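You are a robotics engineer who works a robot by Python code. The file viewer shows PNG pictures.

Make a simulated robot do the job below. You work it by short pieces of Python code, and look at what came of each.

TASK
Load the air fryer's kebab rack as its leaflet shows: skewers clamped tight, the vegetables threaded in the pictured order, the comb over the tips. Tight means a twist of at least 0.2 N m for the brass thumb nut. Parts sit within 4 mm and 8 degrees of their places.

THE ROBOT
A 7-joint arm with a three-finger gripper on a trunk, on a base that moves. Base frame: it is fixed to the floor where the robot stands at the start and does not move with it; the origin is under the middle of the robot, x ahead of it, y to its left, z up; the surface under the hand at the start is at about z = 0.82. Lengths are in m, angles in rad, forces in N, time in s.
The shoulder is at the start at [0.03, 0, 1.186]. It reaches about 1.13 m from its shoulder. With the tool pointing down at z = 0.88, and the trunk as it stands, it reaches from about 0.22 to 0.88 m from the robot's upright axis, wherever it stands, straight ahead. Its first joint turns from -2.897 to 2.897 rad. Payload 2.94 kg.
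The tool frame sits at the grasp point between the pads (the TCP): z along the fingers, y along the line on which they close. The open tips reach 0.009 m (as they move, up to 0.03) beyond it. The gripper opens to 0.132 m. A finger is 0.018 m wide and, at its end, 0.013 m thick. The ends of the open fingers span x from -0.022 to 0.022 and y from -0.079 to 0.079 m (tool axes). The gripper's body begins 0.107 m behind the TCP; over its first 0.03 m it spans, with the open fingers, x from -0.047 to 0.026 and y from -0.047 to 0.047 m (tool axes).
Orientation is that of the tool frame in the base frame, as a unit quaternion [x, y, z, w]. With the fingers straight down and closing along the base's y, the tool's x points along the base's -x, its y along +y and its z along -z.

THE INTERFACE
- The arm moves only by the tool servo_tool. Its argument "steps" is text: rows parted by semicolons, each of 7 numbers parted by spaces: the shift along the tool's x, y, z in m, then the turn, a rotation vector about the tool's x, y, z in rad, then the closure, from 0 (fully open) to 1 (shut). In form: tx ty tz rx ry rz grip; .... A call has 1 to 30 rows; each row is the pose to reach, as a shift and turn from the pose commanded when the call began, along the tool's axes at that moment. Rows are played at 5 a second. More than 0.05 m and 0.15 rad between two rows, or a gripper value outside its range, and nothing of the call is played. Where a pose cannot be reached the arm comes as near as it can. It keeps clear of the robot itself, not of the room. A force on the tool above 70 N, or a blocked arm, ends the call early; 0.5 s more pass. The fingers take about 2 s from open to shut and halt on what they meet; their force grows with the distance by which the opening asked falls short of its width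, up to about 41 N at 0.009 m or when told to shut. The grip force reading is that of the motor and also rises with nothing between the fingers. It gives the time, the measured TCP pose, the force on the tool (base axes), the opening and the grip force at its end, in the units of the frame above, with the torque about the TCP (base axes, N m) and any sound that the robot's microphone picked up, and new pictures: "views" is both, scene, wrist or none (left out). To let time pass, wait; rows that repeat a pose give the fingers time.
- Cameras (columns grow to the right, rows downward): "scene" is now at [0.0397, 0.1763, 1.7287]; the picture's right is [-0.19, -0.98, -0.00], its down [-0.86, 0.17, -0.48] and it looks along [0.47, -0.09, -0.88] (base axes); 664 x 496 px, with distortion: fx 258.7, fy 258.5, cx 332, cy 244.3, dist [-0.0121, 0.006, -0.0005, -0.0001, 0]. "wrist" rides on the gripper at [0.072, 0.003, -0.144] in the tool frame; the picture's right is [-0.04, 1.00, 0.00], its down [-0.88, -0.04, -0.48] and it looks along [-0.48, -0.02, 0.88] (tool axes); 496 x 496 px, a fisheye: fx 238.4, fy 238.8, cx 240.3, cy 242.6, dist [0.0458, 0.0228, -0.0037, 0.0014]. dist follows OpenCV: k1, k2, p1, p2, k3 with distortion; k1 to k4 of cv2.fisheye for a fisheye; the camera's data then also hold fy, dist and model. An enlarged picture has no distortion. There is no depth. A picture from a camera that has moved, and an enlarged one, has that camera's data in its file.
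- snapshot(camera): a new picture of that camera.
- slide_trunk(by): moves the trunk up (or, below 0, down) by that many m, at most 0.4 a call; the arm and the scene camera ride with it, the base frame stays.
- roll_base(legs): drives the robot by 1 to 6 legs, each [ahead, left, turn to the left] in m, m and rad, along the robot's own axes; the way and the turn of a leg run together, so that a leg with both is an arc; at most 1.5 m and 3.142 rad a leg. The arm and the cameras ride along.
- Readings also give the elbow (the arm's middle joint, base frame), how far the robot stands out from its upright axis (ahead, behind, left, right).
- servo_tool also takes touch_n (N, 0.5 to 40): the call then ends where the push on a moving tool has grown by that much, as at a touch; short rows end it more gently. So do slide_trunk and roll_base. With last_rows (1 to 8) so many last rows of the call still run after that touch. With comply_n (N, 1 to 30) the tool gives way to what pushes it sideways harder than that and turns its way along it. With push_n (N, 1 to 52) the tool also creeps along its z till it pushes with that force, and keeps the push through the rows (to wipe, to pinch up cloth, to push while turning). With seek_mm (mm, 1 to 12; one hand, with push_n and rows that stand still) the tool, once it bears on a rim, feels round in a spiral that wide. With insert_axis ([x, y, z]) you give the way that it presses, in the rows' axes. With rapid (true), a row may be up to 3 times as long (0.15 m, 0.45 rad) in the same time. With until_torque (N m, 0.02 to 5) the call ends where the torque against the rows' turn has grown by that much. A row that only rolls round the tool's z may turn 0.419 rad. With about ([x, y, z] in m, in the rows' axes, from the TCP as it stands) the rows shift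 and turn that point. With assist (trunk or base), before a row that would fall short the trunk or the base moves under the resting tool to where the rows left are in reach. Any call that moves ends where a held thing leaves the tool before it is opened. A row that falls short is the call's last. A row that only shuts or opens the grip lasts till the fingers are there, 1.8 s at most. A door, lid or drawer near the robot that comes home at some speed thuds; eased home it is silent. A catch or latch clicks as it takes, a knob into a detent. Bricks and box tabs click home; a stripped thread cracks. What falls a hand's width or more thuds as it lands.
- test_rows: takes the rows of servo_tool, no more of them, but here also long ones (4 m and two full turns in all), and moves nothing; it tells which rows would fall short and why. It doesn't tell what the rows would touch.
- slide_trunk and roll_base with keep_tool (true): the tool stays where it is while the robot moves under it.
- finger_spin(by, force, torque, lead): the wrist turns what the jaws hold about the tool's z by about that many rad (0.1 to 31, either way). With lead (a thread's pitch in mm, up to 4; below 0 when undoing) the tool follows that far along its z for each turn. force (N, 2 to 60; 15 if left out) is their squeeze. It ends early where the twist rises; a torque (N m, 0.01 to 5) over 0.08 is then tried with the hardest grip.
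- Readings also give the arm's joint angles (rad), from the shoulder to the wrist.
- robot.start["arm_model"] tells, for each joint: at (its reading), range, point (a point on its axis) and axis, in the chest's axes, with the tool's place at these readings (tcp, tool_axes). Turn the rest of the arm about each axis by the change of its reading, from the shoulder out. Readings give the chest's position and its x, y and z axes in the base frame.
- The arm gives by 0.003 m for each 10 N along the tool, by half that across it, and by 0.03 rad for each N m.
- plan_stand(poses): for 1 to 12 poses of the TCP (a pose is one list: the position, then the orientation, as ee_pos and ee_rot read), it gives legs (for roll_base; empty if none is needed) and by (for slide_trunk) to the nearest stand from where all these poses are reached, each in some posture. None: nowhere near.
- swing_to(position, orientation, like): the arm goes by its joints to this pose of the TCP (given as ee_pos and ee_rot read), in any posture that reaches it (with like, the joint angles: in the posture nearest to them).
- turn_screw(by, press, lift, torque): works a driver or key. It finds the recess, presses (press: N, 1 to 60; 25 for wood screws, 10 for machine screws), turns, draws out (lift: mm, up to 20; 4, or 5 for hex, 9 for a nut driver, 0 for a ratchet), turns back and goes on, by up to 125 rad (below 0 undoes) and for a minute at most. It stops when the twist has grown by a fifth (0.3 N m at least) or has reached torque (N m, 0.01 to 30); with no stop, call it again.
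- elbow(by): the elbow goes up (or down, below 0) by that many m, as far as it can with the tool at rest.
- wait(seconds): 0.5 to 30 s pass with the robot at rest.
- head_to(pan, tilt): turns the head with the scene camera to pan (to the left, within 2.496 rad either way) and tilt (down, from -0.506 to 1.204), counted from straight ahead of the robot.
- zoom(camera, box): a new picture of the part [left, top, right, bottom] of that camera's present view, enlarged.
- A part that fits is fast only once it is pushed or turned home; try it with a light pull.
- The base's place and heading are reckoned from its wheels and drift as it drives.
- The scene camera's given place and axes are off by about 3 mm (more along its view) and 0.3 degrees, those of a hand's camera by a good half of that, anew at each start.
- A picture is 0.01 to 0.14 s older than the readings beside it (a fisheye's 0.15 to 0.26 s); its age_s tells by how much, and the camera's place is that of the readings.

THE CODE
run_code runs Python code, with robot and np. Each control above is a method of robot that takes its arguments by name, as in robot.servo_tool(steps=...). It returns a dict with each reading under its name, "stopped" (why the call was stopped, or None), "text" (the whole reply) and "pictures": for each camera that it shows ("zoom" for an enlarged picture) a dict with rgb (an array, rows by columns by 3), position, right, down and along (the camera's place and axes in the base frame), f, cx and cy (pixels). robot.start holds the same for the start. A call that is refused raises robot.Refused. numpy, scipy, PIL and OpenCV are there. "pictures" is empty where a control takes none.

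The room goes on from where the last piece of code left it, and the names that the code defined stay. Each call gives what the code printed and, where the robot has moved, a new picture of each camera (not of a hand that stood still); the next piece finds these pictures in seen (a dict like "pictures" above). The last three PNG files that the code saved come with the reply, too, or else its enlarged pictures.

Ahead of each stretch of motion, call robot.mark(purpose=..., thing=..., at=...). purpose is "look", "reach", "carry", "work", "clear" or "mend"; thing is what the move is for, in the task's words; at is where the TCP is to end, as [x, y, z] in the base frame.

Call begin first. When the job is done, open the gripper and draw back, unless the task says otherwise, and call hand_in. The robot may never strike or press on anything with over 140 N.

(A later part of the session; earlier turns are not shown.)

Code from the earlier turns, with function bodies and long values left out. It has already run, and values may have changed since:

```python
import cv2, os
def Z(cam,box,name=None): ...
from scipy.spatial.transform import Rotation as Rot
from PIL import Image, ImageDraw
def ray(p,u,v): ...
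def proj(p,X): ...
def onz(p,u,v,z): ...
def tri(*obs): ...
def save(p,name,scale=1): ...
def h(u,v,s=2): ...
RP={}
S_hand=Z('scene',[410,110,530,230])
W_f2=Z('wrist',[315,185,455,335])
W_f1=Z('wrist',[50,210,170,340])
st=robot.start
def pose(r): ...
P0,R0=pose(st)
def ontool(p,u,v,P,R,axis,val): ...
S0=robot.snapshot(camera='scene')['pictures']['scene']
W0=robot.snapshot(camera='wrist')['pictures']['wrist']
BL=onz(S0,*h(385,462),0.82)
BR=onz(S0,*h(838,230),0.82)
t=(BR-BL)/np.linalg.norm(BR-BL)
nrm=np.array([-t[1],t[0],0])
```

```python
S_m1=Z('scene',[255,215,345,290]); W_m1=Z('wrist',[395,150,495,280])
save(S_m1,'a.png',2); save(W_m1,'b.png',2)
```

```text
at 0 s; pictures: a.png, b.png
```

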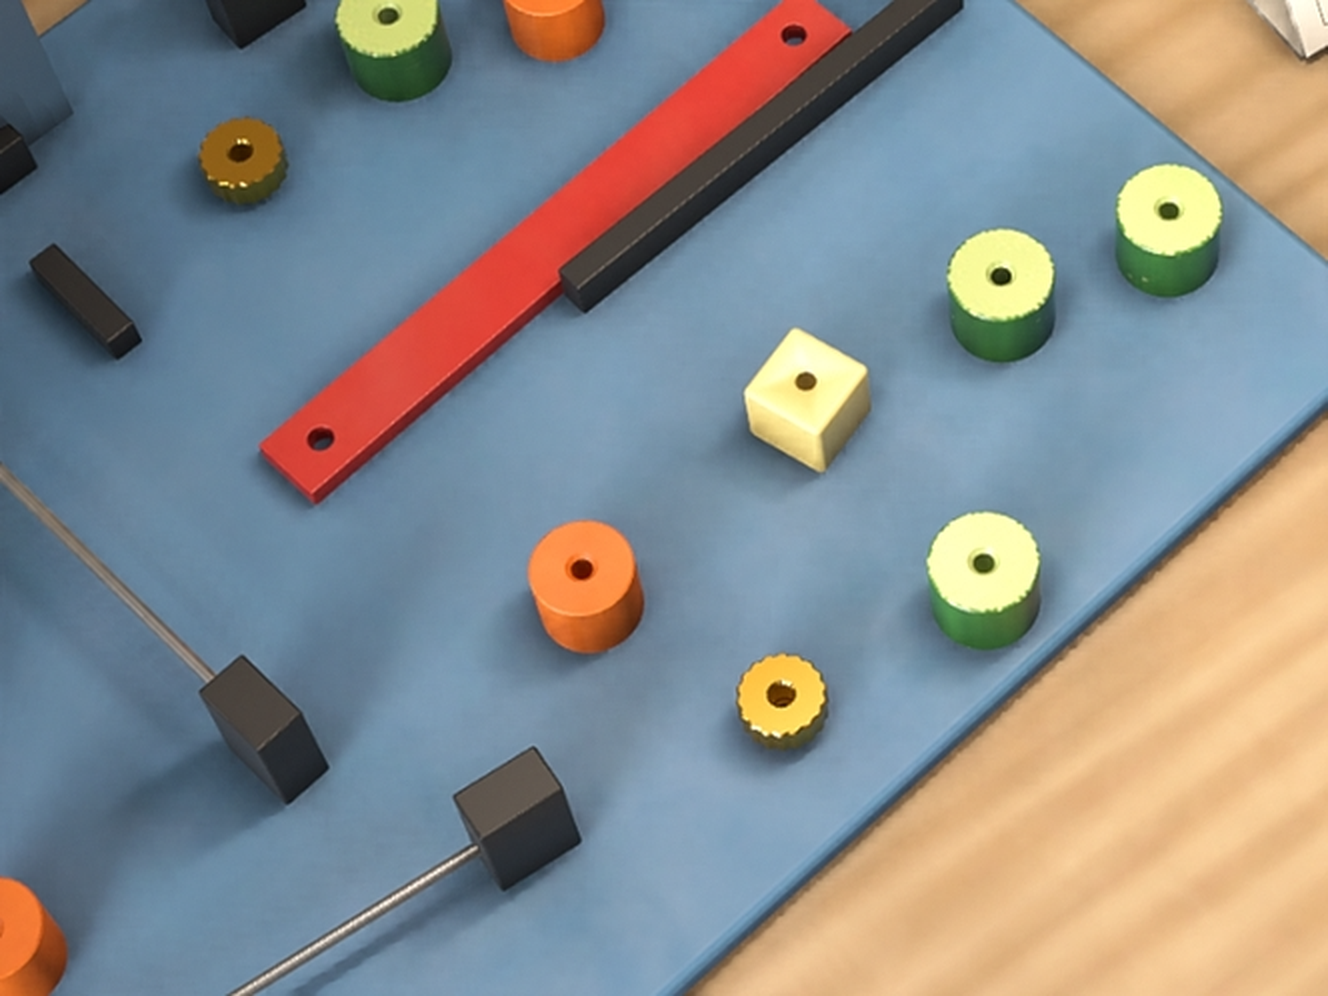

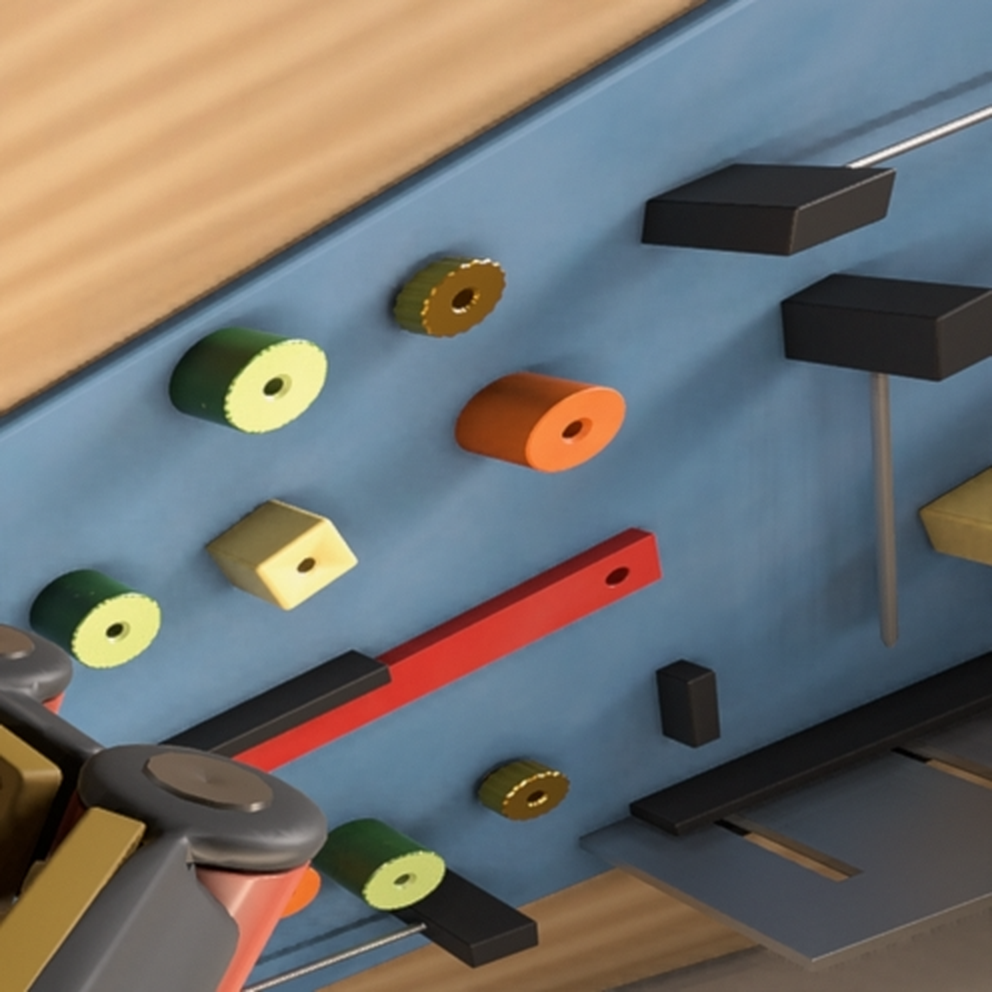

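```python
pts={'G_a':((983,563),(274,386)),'G_b':((1001,276),(115,630)),'G_d':((388,16),(403,880)),'O_a':((581,568),(572,429)),'Y_a':((805,381),(305,565)),
'nut1':((781,695),(463,299)),'nut2':((241,152),(536,797)),'barhole':((320,438),(617,576)),
'bar_c1':((260,448),(662,577)),'bar_c2':((313,493),(655,533)),'bar_c2b':((317,505),(638,528)),
'rail_t':((578,292),(388,667)),'rail_t2':((560,268),(390,683)),
'sk1_t1':((534,746),(789,255)),'sk1_t2':((560,785),(795,208)),'sk1_t3':((481,835),(895,169)),'sk1_t4':((454,795),(887,217)),'sk1_b':((581,841),(646,203)),'sk1_b2':((503,889),(737,165)),
'sk2_t1':((243,656),(941,381)),'sk2_t2':((301,712),(936,320)),'sk2_b':((329,768),(781,302)),'sk2_b2':((288,803),(835,274)),
'blk_t':((130,320),(690,673)),
}
MP={}
for k,(a,b) in pts.items():
    X,r=tri((S_m1,*h(*a)),(W_m1,*h(*b))); MP[k]=X; print(k,X,r[0])
```

```text
G_a [0.4616 0.124  0.8537] 1.38
G_b [0.5538 0.1022 0.8535] 1.29
G_d [0.6823 0.2719 0.854 ] 1.02
O_a [0.4818 0.236  0.8535] 1.53
Y_a [0.5299 0.1647 0.853 ] 1.36
nut1 [0.4371 0.1864 0.8433] 1.26
nut2 [0.6478 0.322  0.8436] 1.17
barhole [0.5475 0.3076 0.8366] 1.42
bar_c1 [0.5482 0.3253 0.8365] 0.89
bar_c2 [0.5294 0.3111 0.8372] 1.31
bar_c2b [0.5291 0.3112 0.8312] 0.85
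rail_t [0.5792 0.2267 0.844 ] 0.36
rail_t2 [0.5874 0.2309 0.8445] 1.14
sk1_t1 [0.4234 0.2539 0.8691] 1.33
sk1_t2 [0.4103 0.2482 0.8685] 2.02
sk1_t3 [0.4001 0.2706 0.869 ] 1.74
sk1_t4 [0.4133 0.2766 0.8694] 1.23
sk1_b [0.4104 0.248  0.8295] 0.97
sk1_b2 [0.4    0.2708 0.8304] 1.18
sk2_t1 [0.4654 0.3293 0.8693] 1.05
sk2_t2 [0.4458 0.3151 0.8685] 1.29
sk2_b [0.4457 0.3151 0.8295] 1.12
sk2_b2 [0.4369 0.3272 0.8302] 1.23
blk_t [0.5936 0.3591 0.8403] 3.72
at 0 s; pictures: none, as the robot has not moved
```

```python
S_b1=Z('scene',[285,218,305,238]); S_b2=Z('scene',[305,203,330,225]); W_b=Z('wrist',[420,215,460,255])
save(S_b1,'a.png',1.5); save(S_b2,'b.png',1.5); save(W_b,'c.png',2)
print(S_b1['f'],S_b2['f'],W_b['f'])
```

```text
4052.0 4052.0 1569.3
at 0 s; pictures: a.png, b.png, c.png
```

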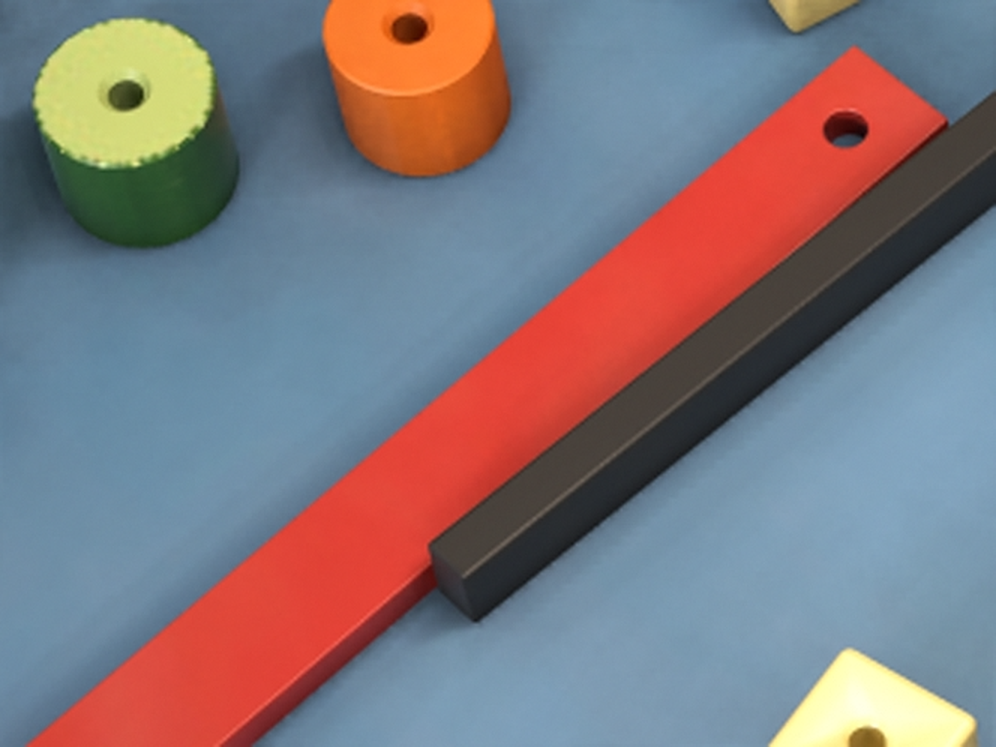

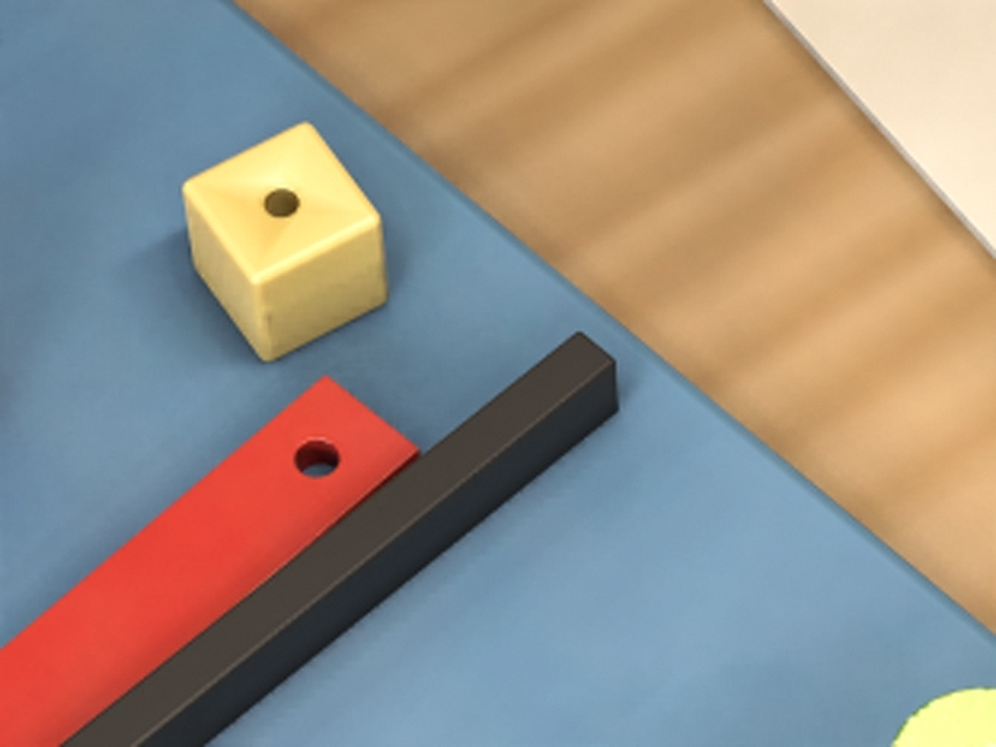

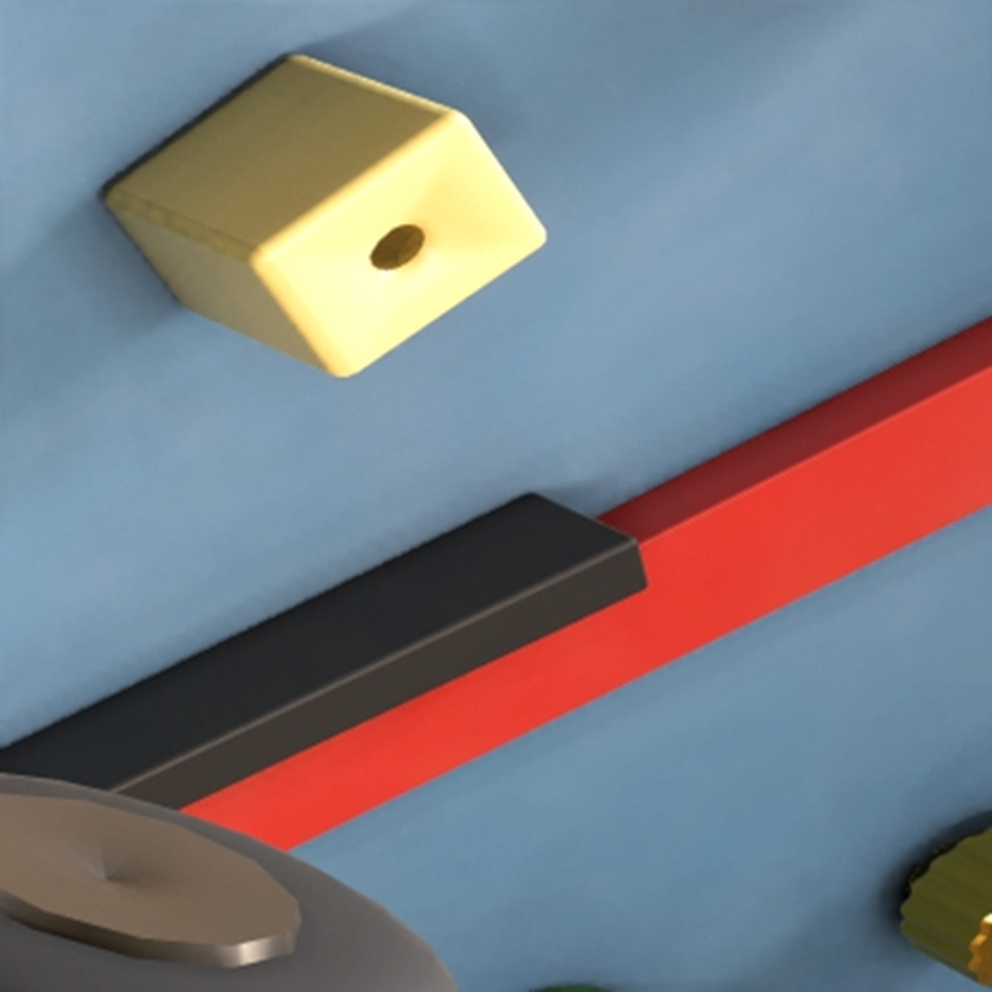

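```python
def mosaic(cam,box,step=50):
    ps=[]
    x0,y0,x1,y1=box
    for y in range(y0,y1,int(step*0.75)-4):
        for x in range(x0,x1,step-4):
            ps.append(Z(cam,[x,y,x+step,y+int(step*0.75)]))
    return ps
def ortho(ps,origin,ex,ey,w,hh,res):
    # image: columns along ex, rows along ey (3D unit vectors)
    u,v=np.meshgrid(np.arange(w),np.arange(hh))
    X=np.array(origin)+u.reshape(-1,1)*res*np.array(ex)+v.reshape(-1,1)*res*np.array(ey)
    out=np.zeros((hh,w,3),np.uint8); best=np.full((hh,w),-1.)
    for p in ps:
        q=proj(p,X).astype(np.float32); H,W=p['rgb'].shape[:2]
        m=np.minimum(np.minimum(q[:,0],W-1-q[:,0]),np.minimum(q[:,1],H-1-q[:,1])).reshape(hh,w)
        m[((X-p['position'])@p['along']).reshape(hh,w)<=0]=-1
        im=cv2.remap(p['rgb'],q[:,0].reshape(hh,w),q[:,1].reshape(hh,w),cv2.INTER_CUBIC)
        s=(m>best)&(m>=0); out[s]=im[s]; best[s]=m[s]
    return out
SM=mosaic('scene',[200,183,360,322],70)
print(len(SM))
im=ortho(SM,[0.80,0.60,0.854],[0,-1,0],[-1,0,0],1200,1100,0.0005)
I=Image.fromarray(im); d=ImageDraw.Draw(I)
for k in range(0,13):
    d.line([(k*100,0),(k*100,12)],fill='white'); d.text((k*100+2,12),'y%.2f'%(0.6-k*0.05),fill='white')
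    d.line([(0,k*100),(12,k*100)],fill='white'); d.text((14,k*100),'x%.2f'%(0.8-k*0.05),fill='white')
I.save('a.png')
```

```text
9
at 0 s; pictures: a.png
```

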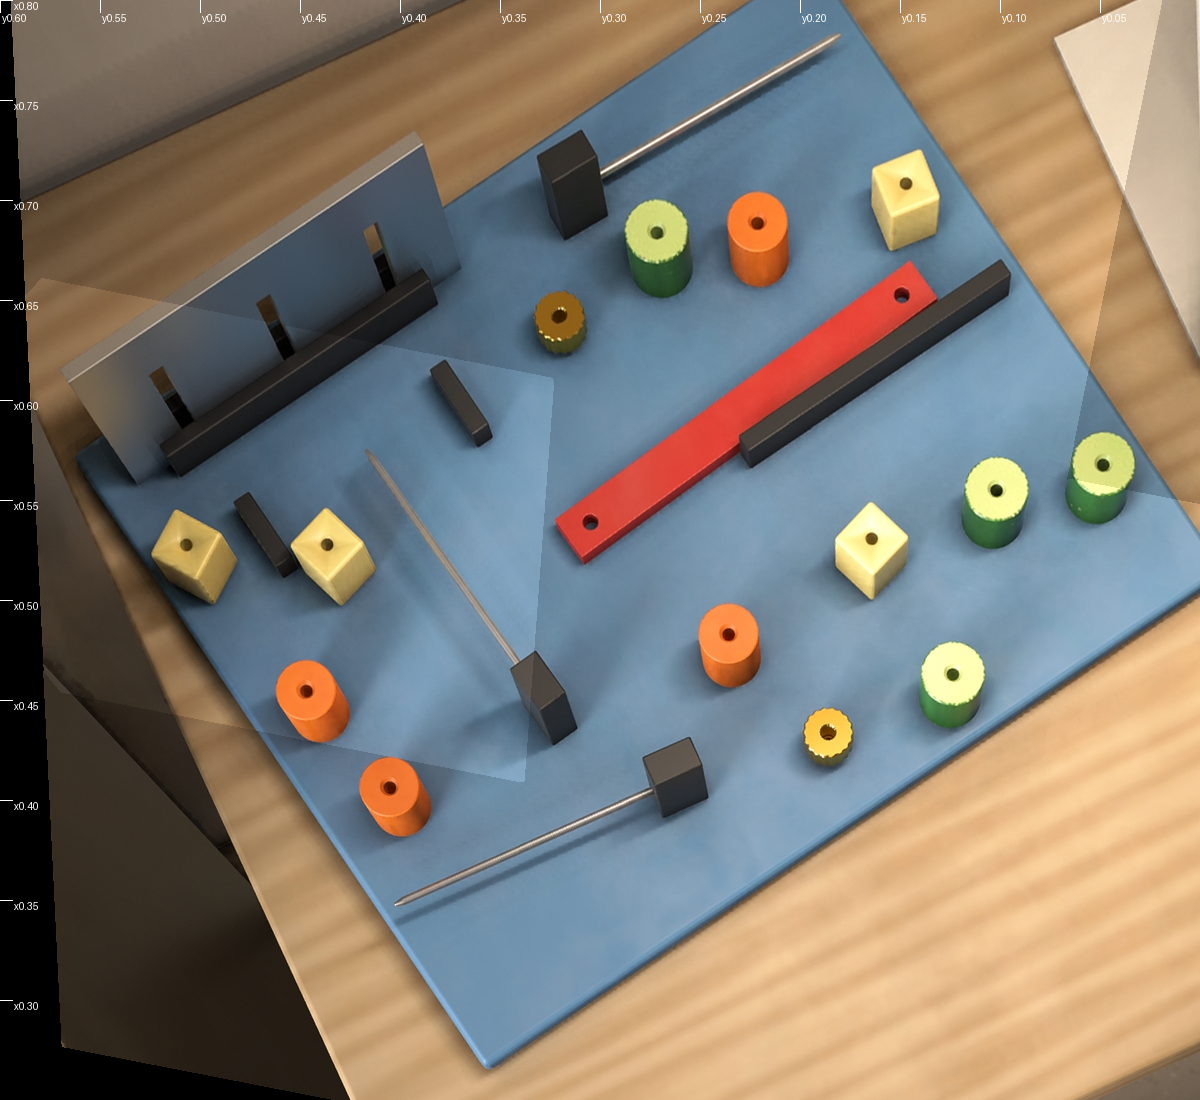

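```python
AM=st['arm_model']; q0=np.array(AM['at']); AP=np.array(AM['point']); AA=np.array(AM['axis']); AA/=np.linalg.norm(AA,axis=1)[:,None]; QR=np.array(AM['range'])
CH=np.array(st['chest position']); CA=np.array(st['chest axes']).T
def fk(q,ch=None):
    ch=CH if ch is None else ch
    T=np.eye(4); pts=[]
    for i in range(7):
        pts.append(T[:3,:3]@AP[i]+T[:3,3])
        Ri=Rot.from_rotvec(AA[i]*(q[i]-q0[i])).as_matrix(); Ti=np.eye(4); Ti[:3,:3]=Ri; Ti[:3,3]=AP[i]-Ri@AP[i]; T=T@Ti
    p=T[:3,:3]@np.array(AM['tcp'])+T[:3,3]; R=T[:3,:3]@np.array(AM['tool_axes']).T
    return ch+CA@p, CA@R, np.array([ch+CA@x for x in pts])
print(fk(q0))
def ik(p,R,q,ch=None,it=60):
    q=np.array(q,float)
    for _ in range(it):
        P,Rc,_p=fk(q,ch); e=np.r_[p-P,0.3*Rot.from_matrix(R@Rc.T).as_rotvec()]
        if np.linalg.norm(e)<1e-4: break
        J=np.zeros((6,7))
        for i in range(7):
            dq=q.copy(); dq[i]+=1e-4; P2,R2,_=fk(dq,ch); J[:,i]=np.r_[P2-P,0.3*Rot.from_matrix(R2@Rc.T).as_rotvec()]/1e-4
        d=J.T@np.linalg.solve(J@J.T+1e-5*np.eye(6),e); d*=min(1,0.3/np.abs(d).max()); q=np.clip(q+d,QR[:,0],QR[:,1])
    return q,np.linalg.norm(e)
r=robot.test_rows(steps='-0.28 0.56 0.2 0 0 0 0.5'); print(r['text']); print(r.keys())
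S_l=Z('scene',[315,100,430,225]); W_l=Z('wrist',[180,260,380,360])
save(S_l,'a.png',2); save(W_l,'b.png',2)
```

```text
(array([ 0.4301, -0.2473,  1.0942]), array([[-1.    , -0.0001,  0.0021],
       [-0.0001,  1.    ,  0.0001],
       [-0.0021,  0.0001, -1.    ]]), array([[ 0.0306, -0.001 ,  1.0093],
       [ 0.0306, -0.001 ,  1.1873],
       [ 0.032 , -0.002 ,  1.4109],
       [ 0.14  , -0.0686,  1.5996],
       [ 0.2483, -0.1355,  1.5451],
       [ 0.4296, -0.2473,  1.3622],
       [ 0.4297, -0.2474,  1.2922]]))
every row is in reach
dict_keys(['stopped', 'text', 'every row is in reach', 'pictures'])
at 0 s; pictures: scene, wrist, a.png, b.png
```

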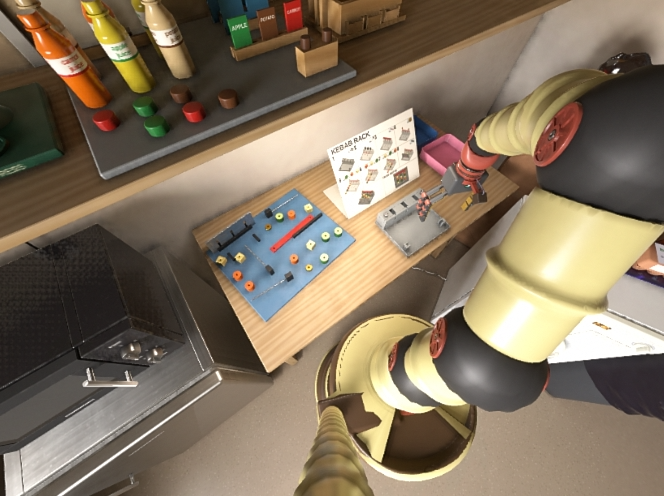

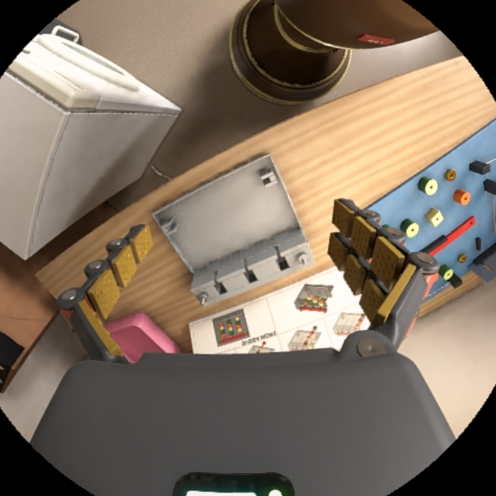

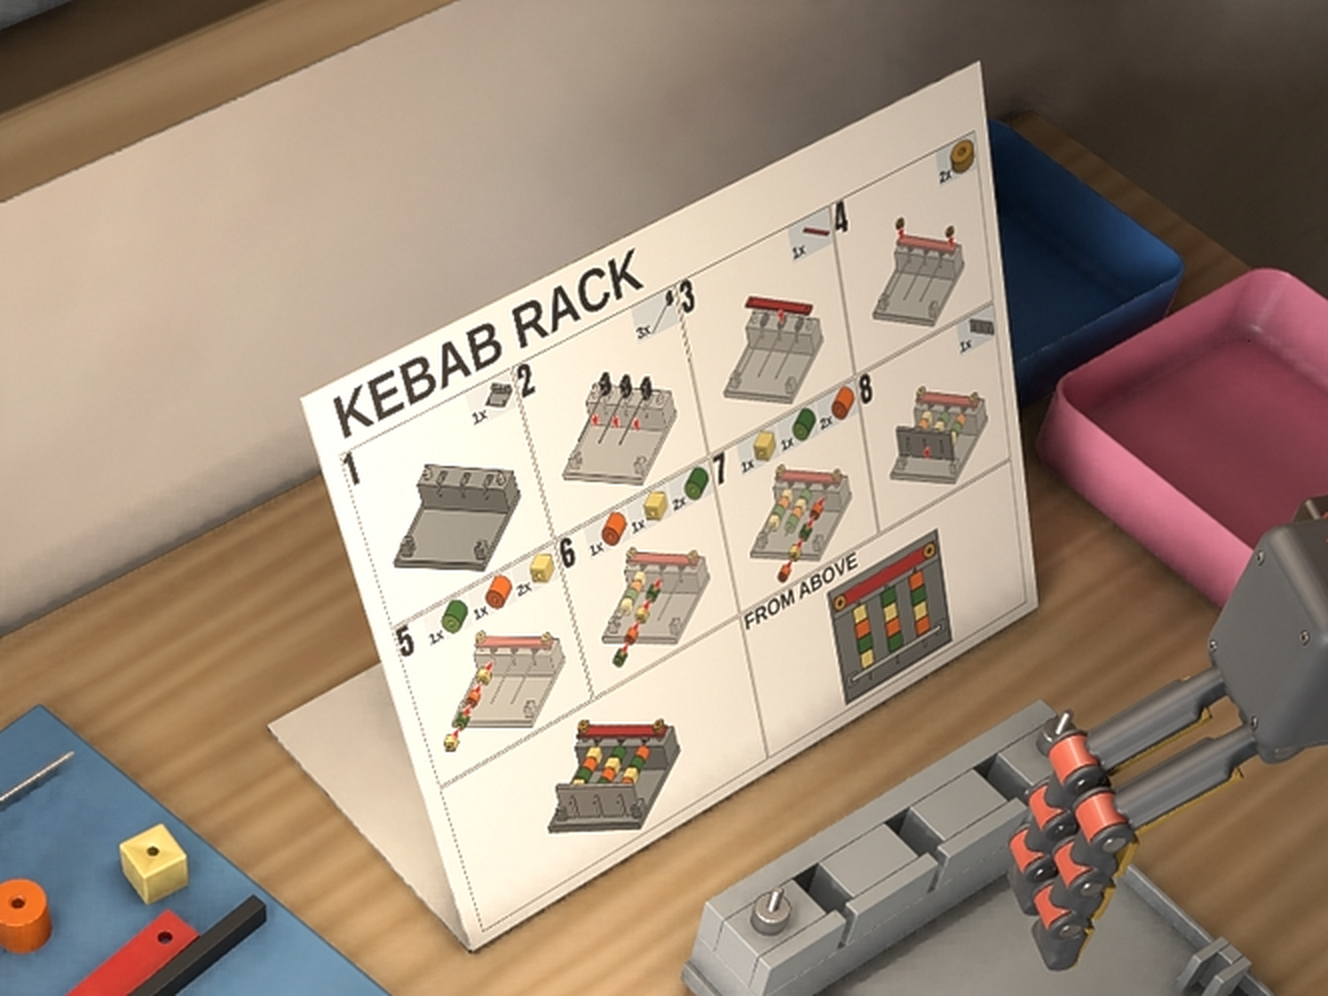

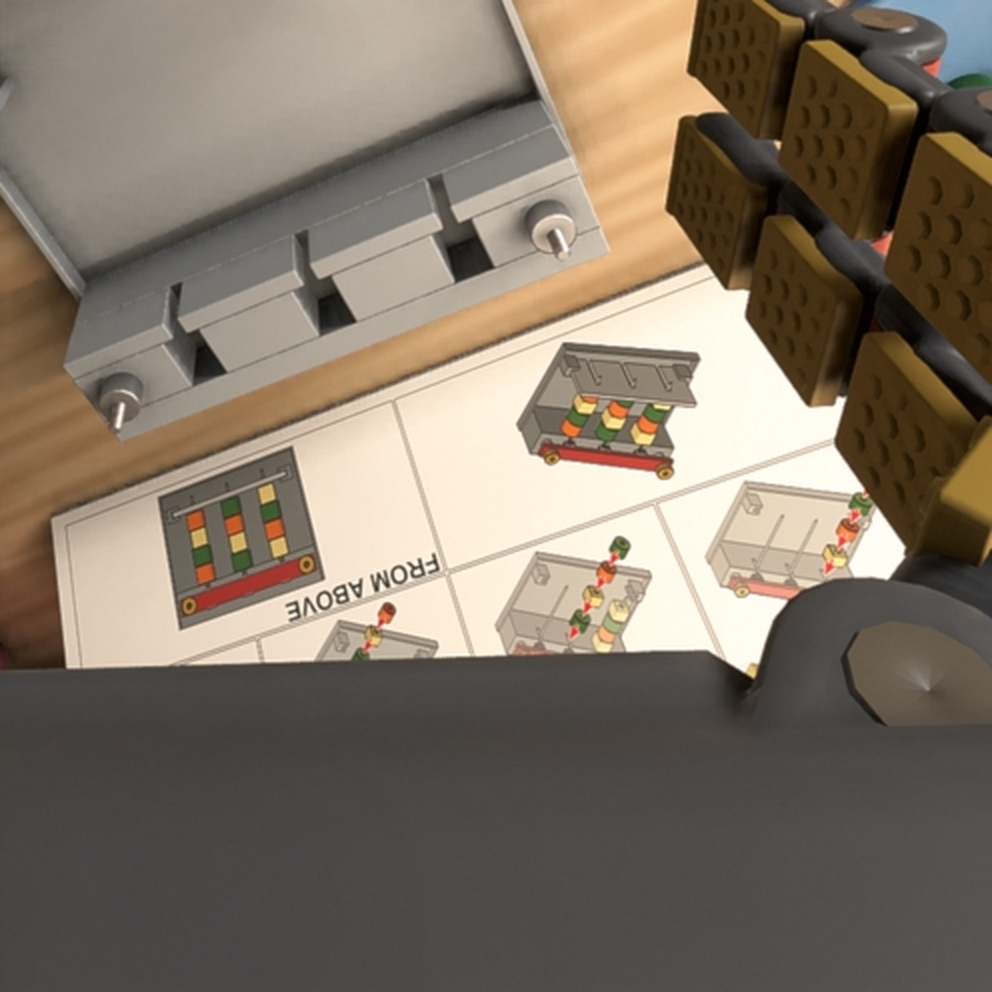

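```python
lp={'c_br':((1038,607),(53,518)),'div_b':((767,757),(395,402)),'div_m':((740,613),(448,575)),'pic_bl':((847,704),(292,447)),'pic_tl':((828,590),(325,580)),'pic_tr':((938,529),(180,629)),'pic_br':((953,642),(159,497)),'x56':((592,696),(657,504))}
LP=[]
for k,(a,b) in lp.items():
    X,r=tri((S_l,*h(*a)),(W_l,*h(*b))); LP.append(X); print(k,X,r[0])
LP=np.array(LP); c=LP.mean(0); n=np.linalg.svd(LP-c)[2][2]; n*=np.sign(n[2]); print(n)
def onplane(p,u,v,c,n):
    o,d=ray(p,u,v); return o+d*((c-o)@n)/(d@n)
for k,(u,v) in dict(tl=(301,398),tr=(979,62),bl=(472,950),br=(1038,607)).items(): print(k,onplane(S_l,*h(u,v),c,n))
Lc,Ln=c,n
W_top=Z('wrist',[208,303,256,351]); S_top=Z('scene',[388,165,416,190])
save(W_top,'a.png',2); save(S_top,'b.png',2)
```

```text
c_br [ 0.8122 -0.3947  0.8184] 0.42
div_b [ 0.7261 -0.2003  0.8278] 0.79
div_m [ 0.7654 -0.1826  0.9042] 0.71
pic_bl [ 0.753  -0.2552  0.8298] 0.65
pic_tl [ 0.7849 -0.2409  0.8894] 1.09
pic_tr [ 0.8187 -0.3162  0.8885] 0.53
pic_br [ 0.7861 -0.3297  0.83  ] 0.39
x56 [ 0.7232 -0.09    0.9047] 1.39
[-0.7844 -0.3682  0.4992]
tl [0.7701 0.0522 1.0837]
tr [ 0.9482 -0.3318  1.0803]
bl [ 0.6342 -0.0105  0.8239]
br [ 0.8117 -0.3944  0.8195]
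at 0 s; pictures: a.png, b.png
```

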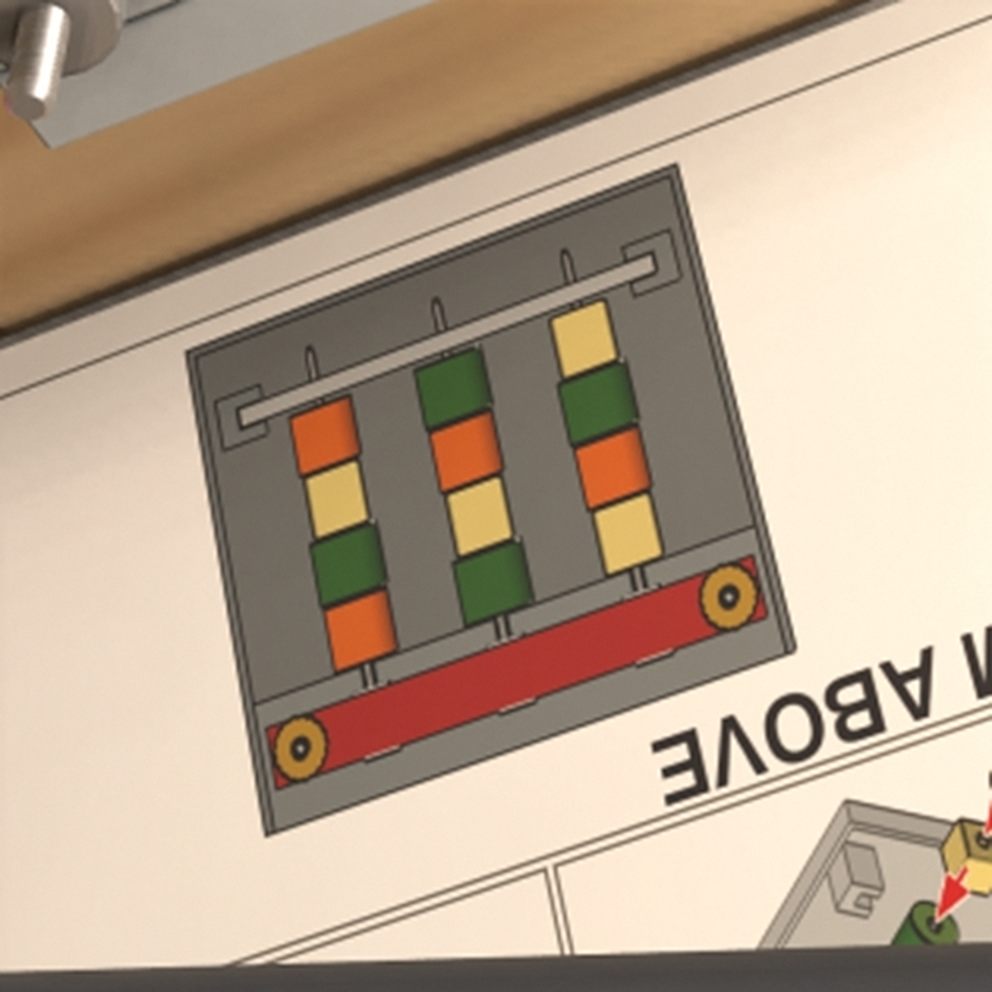

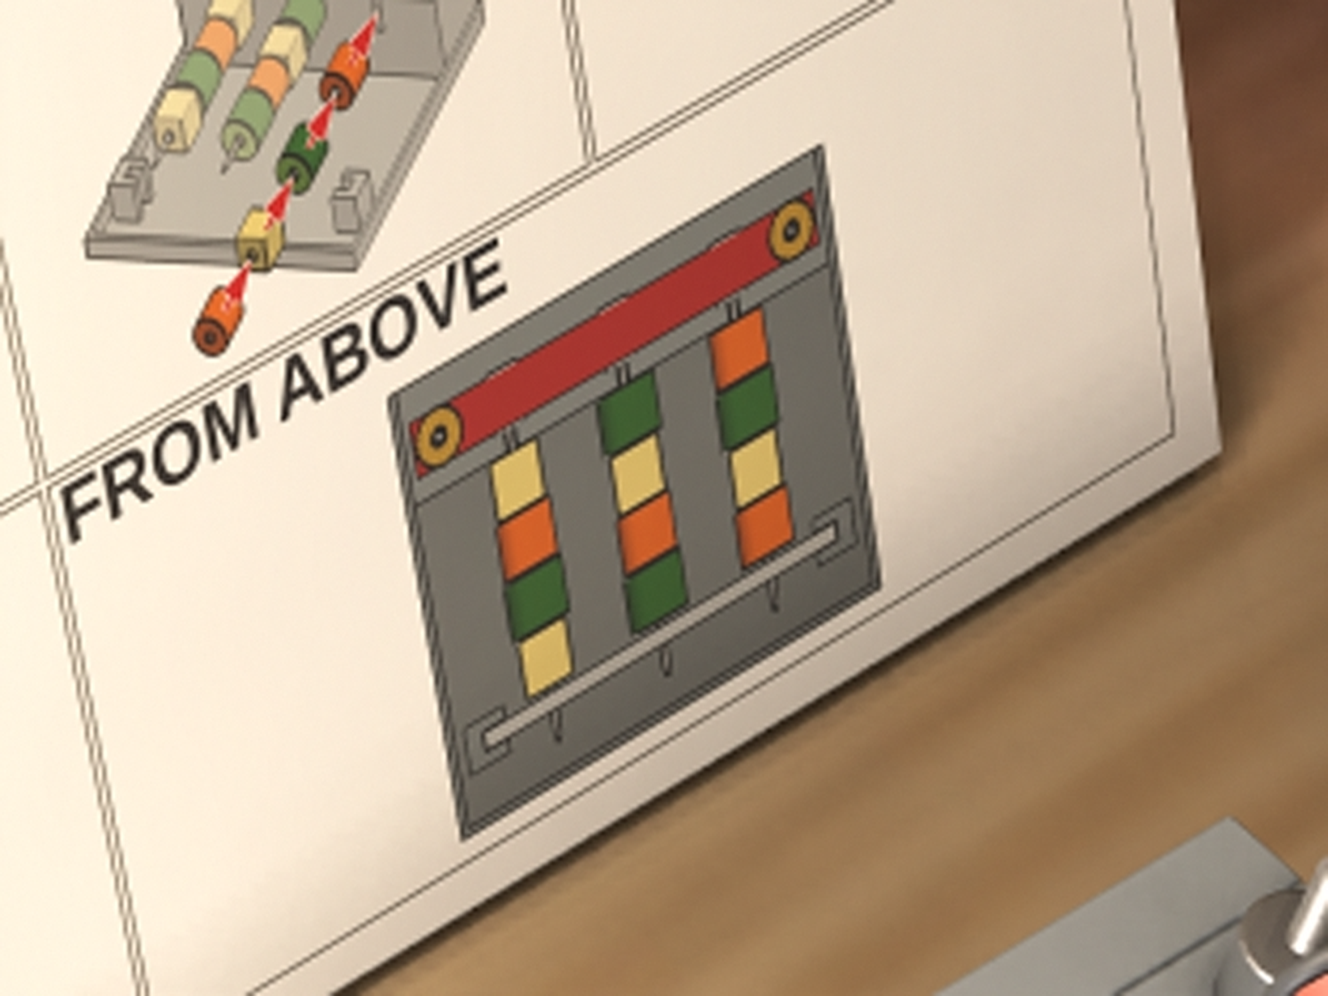

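```python
VIEWS={}
def shot(cam,X,size=83,base=None):
    b=base if base is not None else CUR[cam]
    u,v=proj(b,X)[0]; W,H=(496,496) if cam=='wrist' else (664,496)
    sx=size; sy=size if cam=='wrist' else size*0.75
    x0=int(np.clip(u-sx/2,0,W-sx)); y0=int(np.clip(v-sy/2,0,H-sy))
    return Z(cam,[x0,y0,int(x0+sx),int(y0+sy)])
CUR={'scene':S0,'wrist':W0}
def tiles(cam,Xs,size=83,pad=6):
    q=proj(CUR[cam],np.array(Xs)); W,H=(496,496) if cam=='wrist' else (664,496)
    lo=np.maximum(q.min(0)-pad,0); hi=np.minimum(q.max(0)+pad,[W,H])
    sx=size; sy=size if cam=='wrist' else int(size*.75); out=[]
    nx=max(1,int(np.ceil((hi[0]-lo[0]-8)/(sx-8)))); ny=max(1,int(np.ceil((hi[1]-lo[1]-8)/(sy-8))))
    xs=np.linspace(lo[0],hi[0]-sx,nx) if nx>1 else [(lo[0]+hi[0]-sx)/2]
    ys=np.linspace(lo[1],hi[1]-sy,ny) if ny>1 else [(lo[1]+hi[1]-sy)/2]
    for y in ys:
        for x in xs:
            x=int(np.clip(x,0,W-sx)); y_=int(np.clip(y,0,H-sy))
            try: out.append(Z(cam,[x,y_,x+sx,y_+sy]))
            except Exception as e: print('zoom',e)
    return out
rackpts=[RP[k] for k in ('trayFL','trayFR','blk_backL')]+[[0.69,-0.335,0.915],[0.69,-0.335,0.82],RP['studL']]
VIEWS['w0']=tiles('wrist',rackpts); VIEWS['s0']=tiles('scene',rackpts,100)
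VIEWS['w0m']=[W_m1]; VIEWS['s0m']=SM
print(len(VIEWS['w0']),len(VIEWS['s0']),VIEWS['w0'][0]['f'],VIEWS['s0'][0]['f'])
def Rtool(az,tilt=0.):
    # tool x points to azimuth az (deg); tilt>0: fingers lean toward tool -x (camera underneath); <0: camera on top
    a=np.radians(az); x=np.array([np.cos(a),np.sin(a),0]); z=np.array([0,0,-1.]); y=np.cross(z,x)
    return np.stack([x,y,z],1)@Rot.from_euler('y',-tilt,degrees=True).as_matrix()
NR=np.array([0.9099,0.4149,0])
for dz in (0,-0.15):
    ch=CH+[0,0,dz]
    for name,p,R in (('skC',[0.712,0.315,0.89],Rtool(299)),('comb',[0.62,0.47,0.93],Rtool(300)),('skA',[0.412,0.262,0.89],Rtool(114)),('rack',[0.62,-0.237,0.92],Rtool(204)),('thrA',[0.47,-0.37,0.885],Rtool(204,60)),('thrB',[0.47,-0.37,0.885],Rtool(24,-60))):
        q=q0.copy(); q[0]=-np.arctan2(p[1],p[0]); 
        q,e=ik(np.array(p),R,q,ch); P,_,J=fk(q,ch)
        print(dz,name,q.round(2),round(e,4),'elbow n,z',(J[3]@NR).round(2),J[3][2].round(2),'j5',(J[4]@NR).round(2),J[4][2].round(2),'wrist',(J[5]@NR).round(2),J[5][2].round(2))
save(S0,'a.png',1)
```

```text
9 2 1281.6 1711.6
0 skC [-0.43  0.89  0.29  1.04 -0.    0.92 -1.64] 0.0001 elbow n,z 0.42 1.37 j5 0.55 1.33 wrist 0.78 1.16
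0 comb [-0.67  0.85  0.27  1.04 -0.    0.98 -1.42] 0.0 elbow n,z 0.4 1.39 j5 0.53 1.35 wrist 0.76 1.2
0 skA [-0.6   0.26  0.61  1.85 -0.    0.43  1.76] 0.0 elbow n,z 0.28 1.52 j5 0.37 1.41 wrist 0.48 1.16
0 rack [ 0.38  0.55  0.43  1.42 -0.    0.74 -0.8 ] 0.0 elbow n,z 0.25 1.47 j5 0.34 1.4 wrist 0.47 1.19
0 thrA [ 1.11  0.38  1.08  1.26  1.37  1.08 -2.66] 0.0001 elbow n,z 0.04 1.38 j5 0.04 1.28 wrist 0.04 1.02
0 thrB [1.11 0.66 0.56 1.64 1.44 1.06 0.33] 0.0 elbow n,z 0.04 1.4 j5 0.04 1.29 wrist 0.04 1.02
-0.15 skC [-0.43  0.75  0.21  1.05 -0.    1.13 -1.64] 0.0 elbow n,z 0.39 1.3 j5 0.52 1.28 wrist 0.78 1.16
-0.15 comb [-0.67  0.74  0.18  1.02 -0.    1.21 -1.42] 0.0 elbow n,z 0.37 1.31 j5 0.5 1.3 wrist 0.76 1.2
-0.15 skA [-0.6   0.05  0.46  1.9  -0.    0.74  1.76] 0.0 elbow n,z 0.18 1.44 j5 0.3 1.37 wrist 0.48 1.16
-0.15 rack [ 0.38  0.41  0.32  1.43 -0.    0.98 -0.8 ] 0.0 elbow n,z 0.21 1.38 j5 0.3 1.34 wrist 0.47 1.19
-0.15 thrA [ 1.11  0.19  0.82  1.55  1.29  1.12 -2.48] 0.0 elbow n,z 0.03 1.34 j5 0.04 1.25 wrist 0.04 1.02
-0.15 thrB [1.11 0.39 0.46 1.79 1.33 1.1  0.57] 0.0 elbow n,z 0.04 1.36 j5 0.04 1.26 wrist 0.04 1.02
at 0 s; pictures: a.png
```

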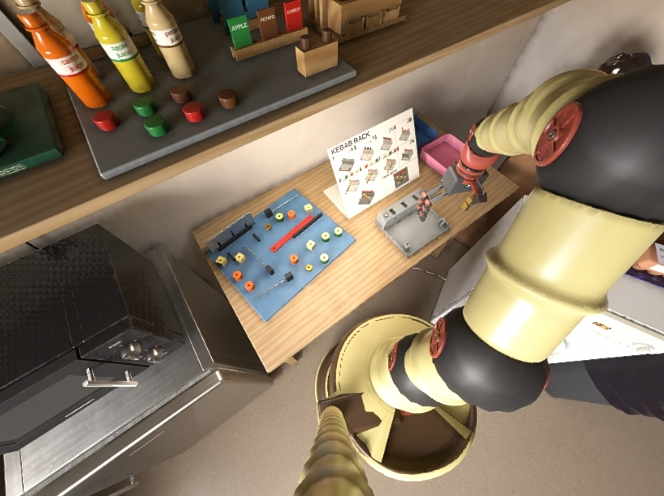

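```python
dp=[(672,760),(680,700),(720,652),(790,629),(845,640),(690,810)]
for z in (0.3,0.5,0.7,0.8,0.9,1.0):
    print(z,[np.hypot(*onz(S0,*h(*p),z)[:2]).round(3) for p in dp], (max(onz(S0,*h(*p),z)@NR for p in dp)).round(3))
wp=[(555,10),(590,55),(640,83),(740,97),(830,80),(880,60)]
for z in (0.6,0.7,0.8,0.9,1.0):
    print(z,[np.hypot(*onz(W0,*h(*p),z)[:2]).round(3) for p in wp])
a=Z('scene',[300,300,490,495]); save(a,'a.png',1.5)
```

```text
0.3 [np.float64(0.166), np.float64(0.221), np.float64(0.293), np.float64(0.389), np.float64(0.448), np.float64(0.141)] 0.255
0.5 [np.float64(0.167), np.float64(0.208), np.float64(0.257), np.float64(0.325), np.float64(0.368), np.float64(0.143)] 0.235
0.7 [np.float64(0.169), np.float64(0.196), np.float64(0.223), np.float64(0.264), np.float64(0.291), np.float64(0.146)] 0.214
0.8 [np.float64(0.17), np.float64(0.191), np.float64(0.209), np.float64(0.235), np.float64(0.253), np.float64(0.149)] 0.204
0.9 [np.float64(0.171), np.float64(0.187), np.float64(0.195), np.float64(0.208), np.float64(0.216), np.float64(0.151)] 0.194
1.0 [np.float64(0.172), np.float64(0.184), np.float64(0.184), np.float64(0.182), np.float64(0.181), np.float64(0.154)] 0.184
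0.6 [np.float64(0.153), np.float64(0.154), np.float64(0.154), np.float64(0.18), np.float64(0.262), np.float64(0.337)]
0.7 [np.float64(0.19), np.float64(0.198), np.float64(0.196), np.float64(0.189), np.float64(0.217), np.float64(0.261)]
0.8 [np.float64(0.232), np.float64(0.243), np.float64(0.24), np.float64(0.217), np.float64(0.202), np.float64(0.21)]
0.9 [np.float64(0.277), np.float64(0.287), np.float64(0.284), np.float64(0.258), np.float64(0.224), np.float64(0.205)]
1.0 [np.float64(0.324), np.float64(0.332), np.float64(0.329), np.float64(0.307), np.float64(0.273), np.float64(0.248)]
at 0 s; pictures: a.png
```

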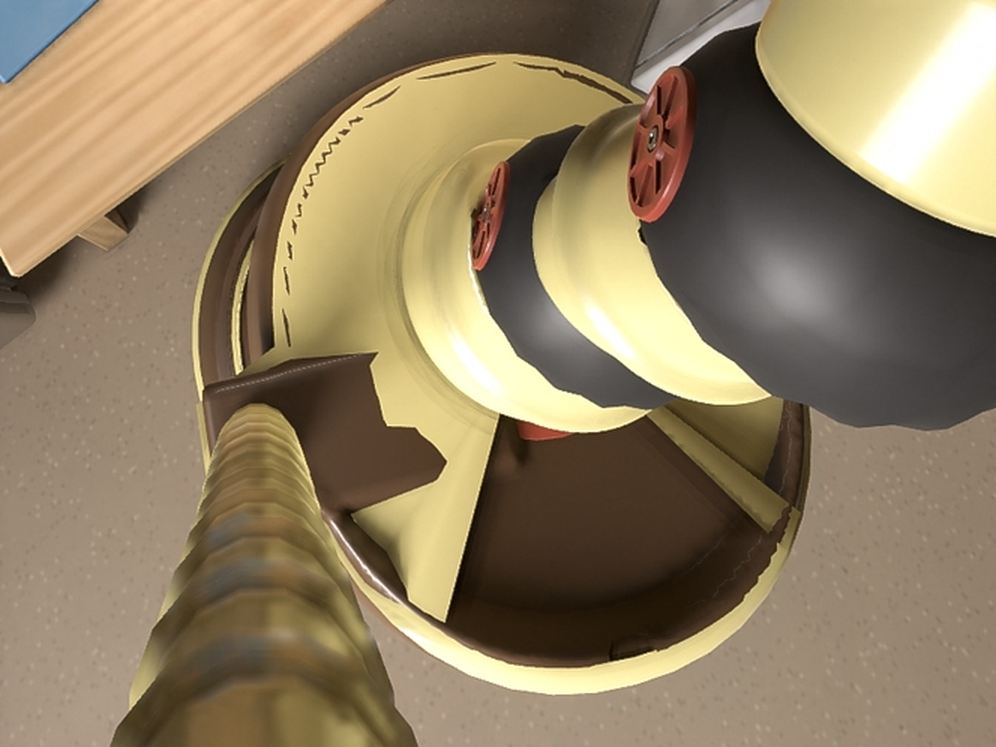

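```python
S_sh0=Z('scene',[40,90,160,210]); S_sh0b=Z('scene',[290,20,410,110])
robot.mark(purpose='reach',thing='skewer',at=[0.434,-0.247,0.94])
r=robot.slide_trunk(by=-0.15); print(r['text'])
def refresh():
    CUR['scene']=robot.snapshot(camera='scene')['pictures']['scene']; CUR['wrist']=robot.snapshot(camera='wrist')['pictures']['wrist']
refresh(); LAST=r
S1=CUR['scene']
save(S_sh0,'a.png',1); save(S1,'b.png',2)
```

```text
time_s: 2.4
ee_pos: [0.4322, -0.2468, 0.942]
ee_rot: [0.0, 1.0, 0.0, -0.001]
force: [0.9, -0.1, 0.0]
ft_torque: [-0.02, -0.01, 0.01]
width: 0.1323
grasp_force: 0.1
joint angles: [0.552, 0.007, 0.408, 1.866, 0.002, 0.86, -0.553]
elbow: [0.1383, -0.0687, 1.4502]
trunk travel left (down, up): [-0.1, 0.44]
robot x, y, heading: [0.0011, -0.0004, 0.006]
stands out: [0.499, 0.27, 0.273, 0.335]
chest position: [0.0029, 0.0002, 1.0367]
chest axes: [[1.0, 0.0, -0.0031], [0.0, 1.0, 0.0007], [0.0031, -0.0007, 1.0]]
head pan, tilt: [-0.192, 1.065]
at 2 s; pictures: scene, wrist, a.png, b.png
```

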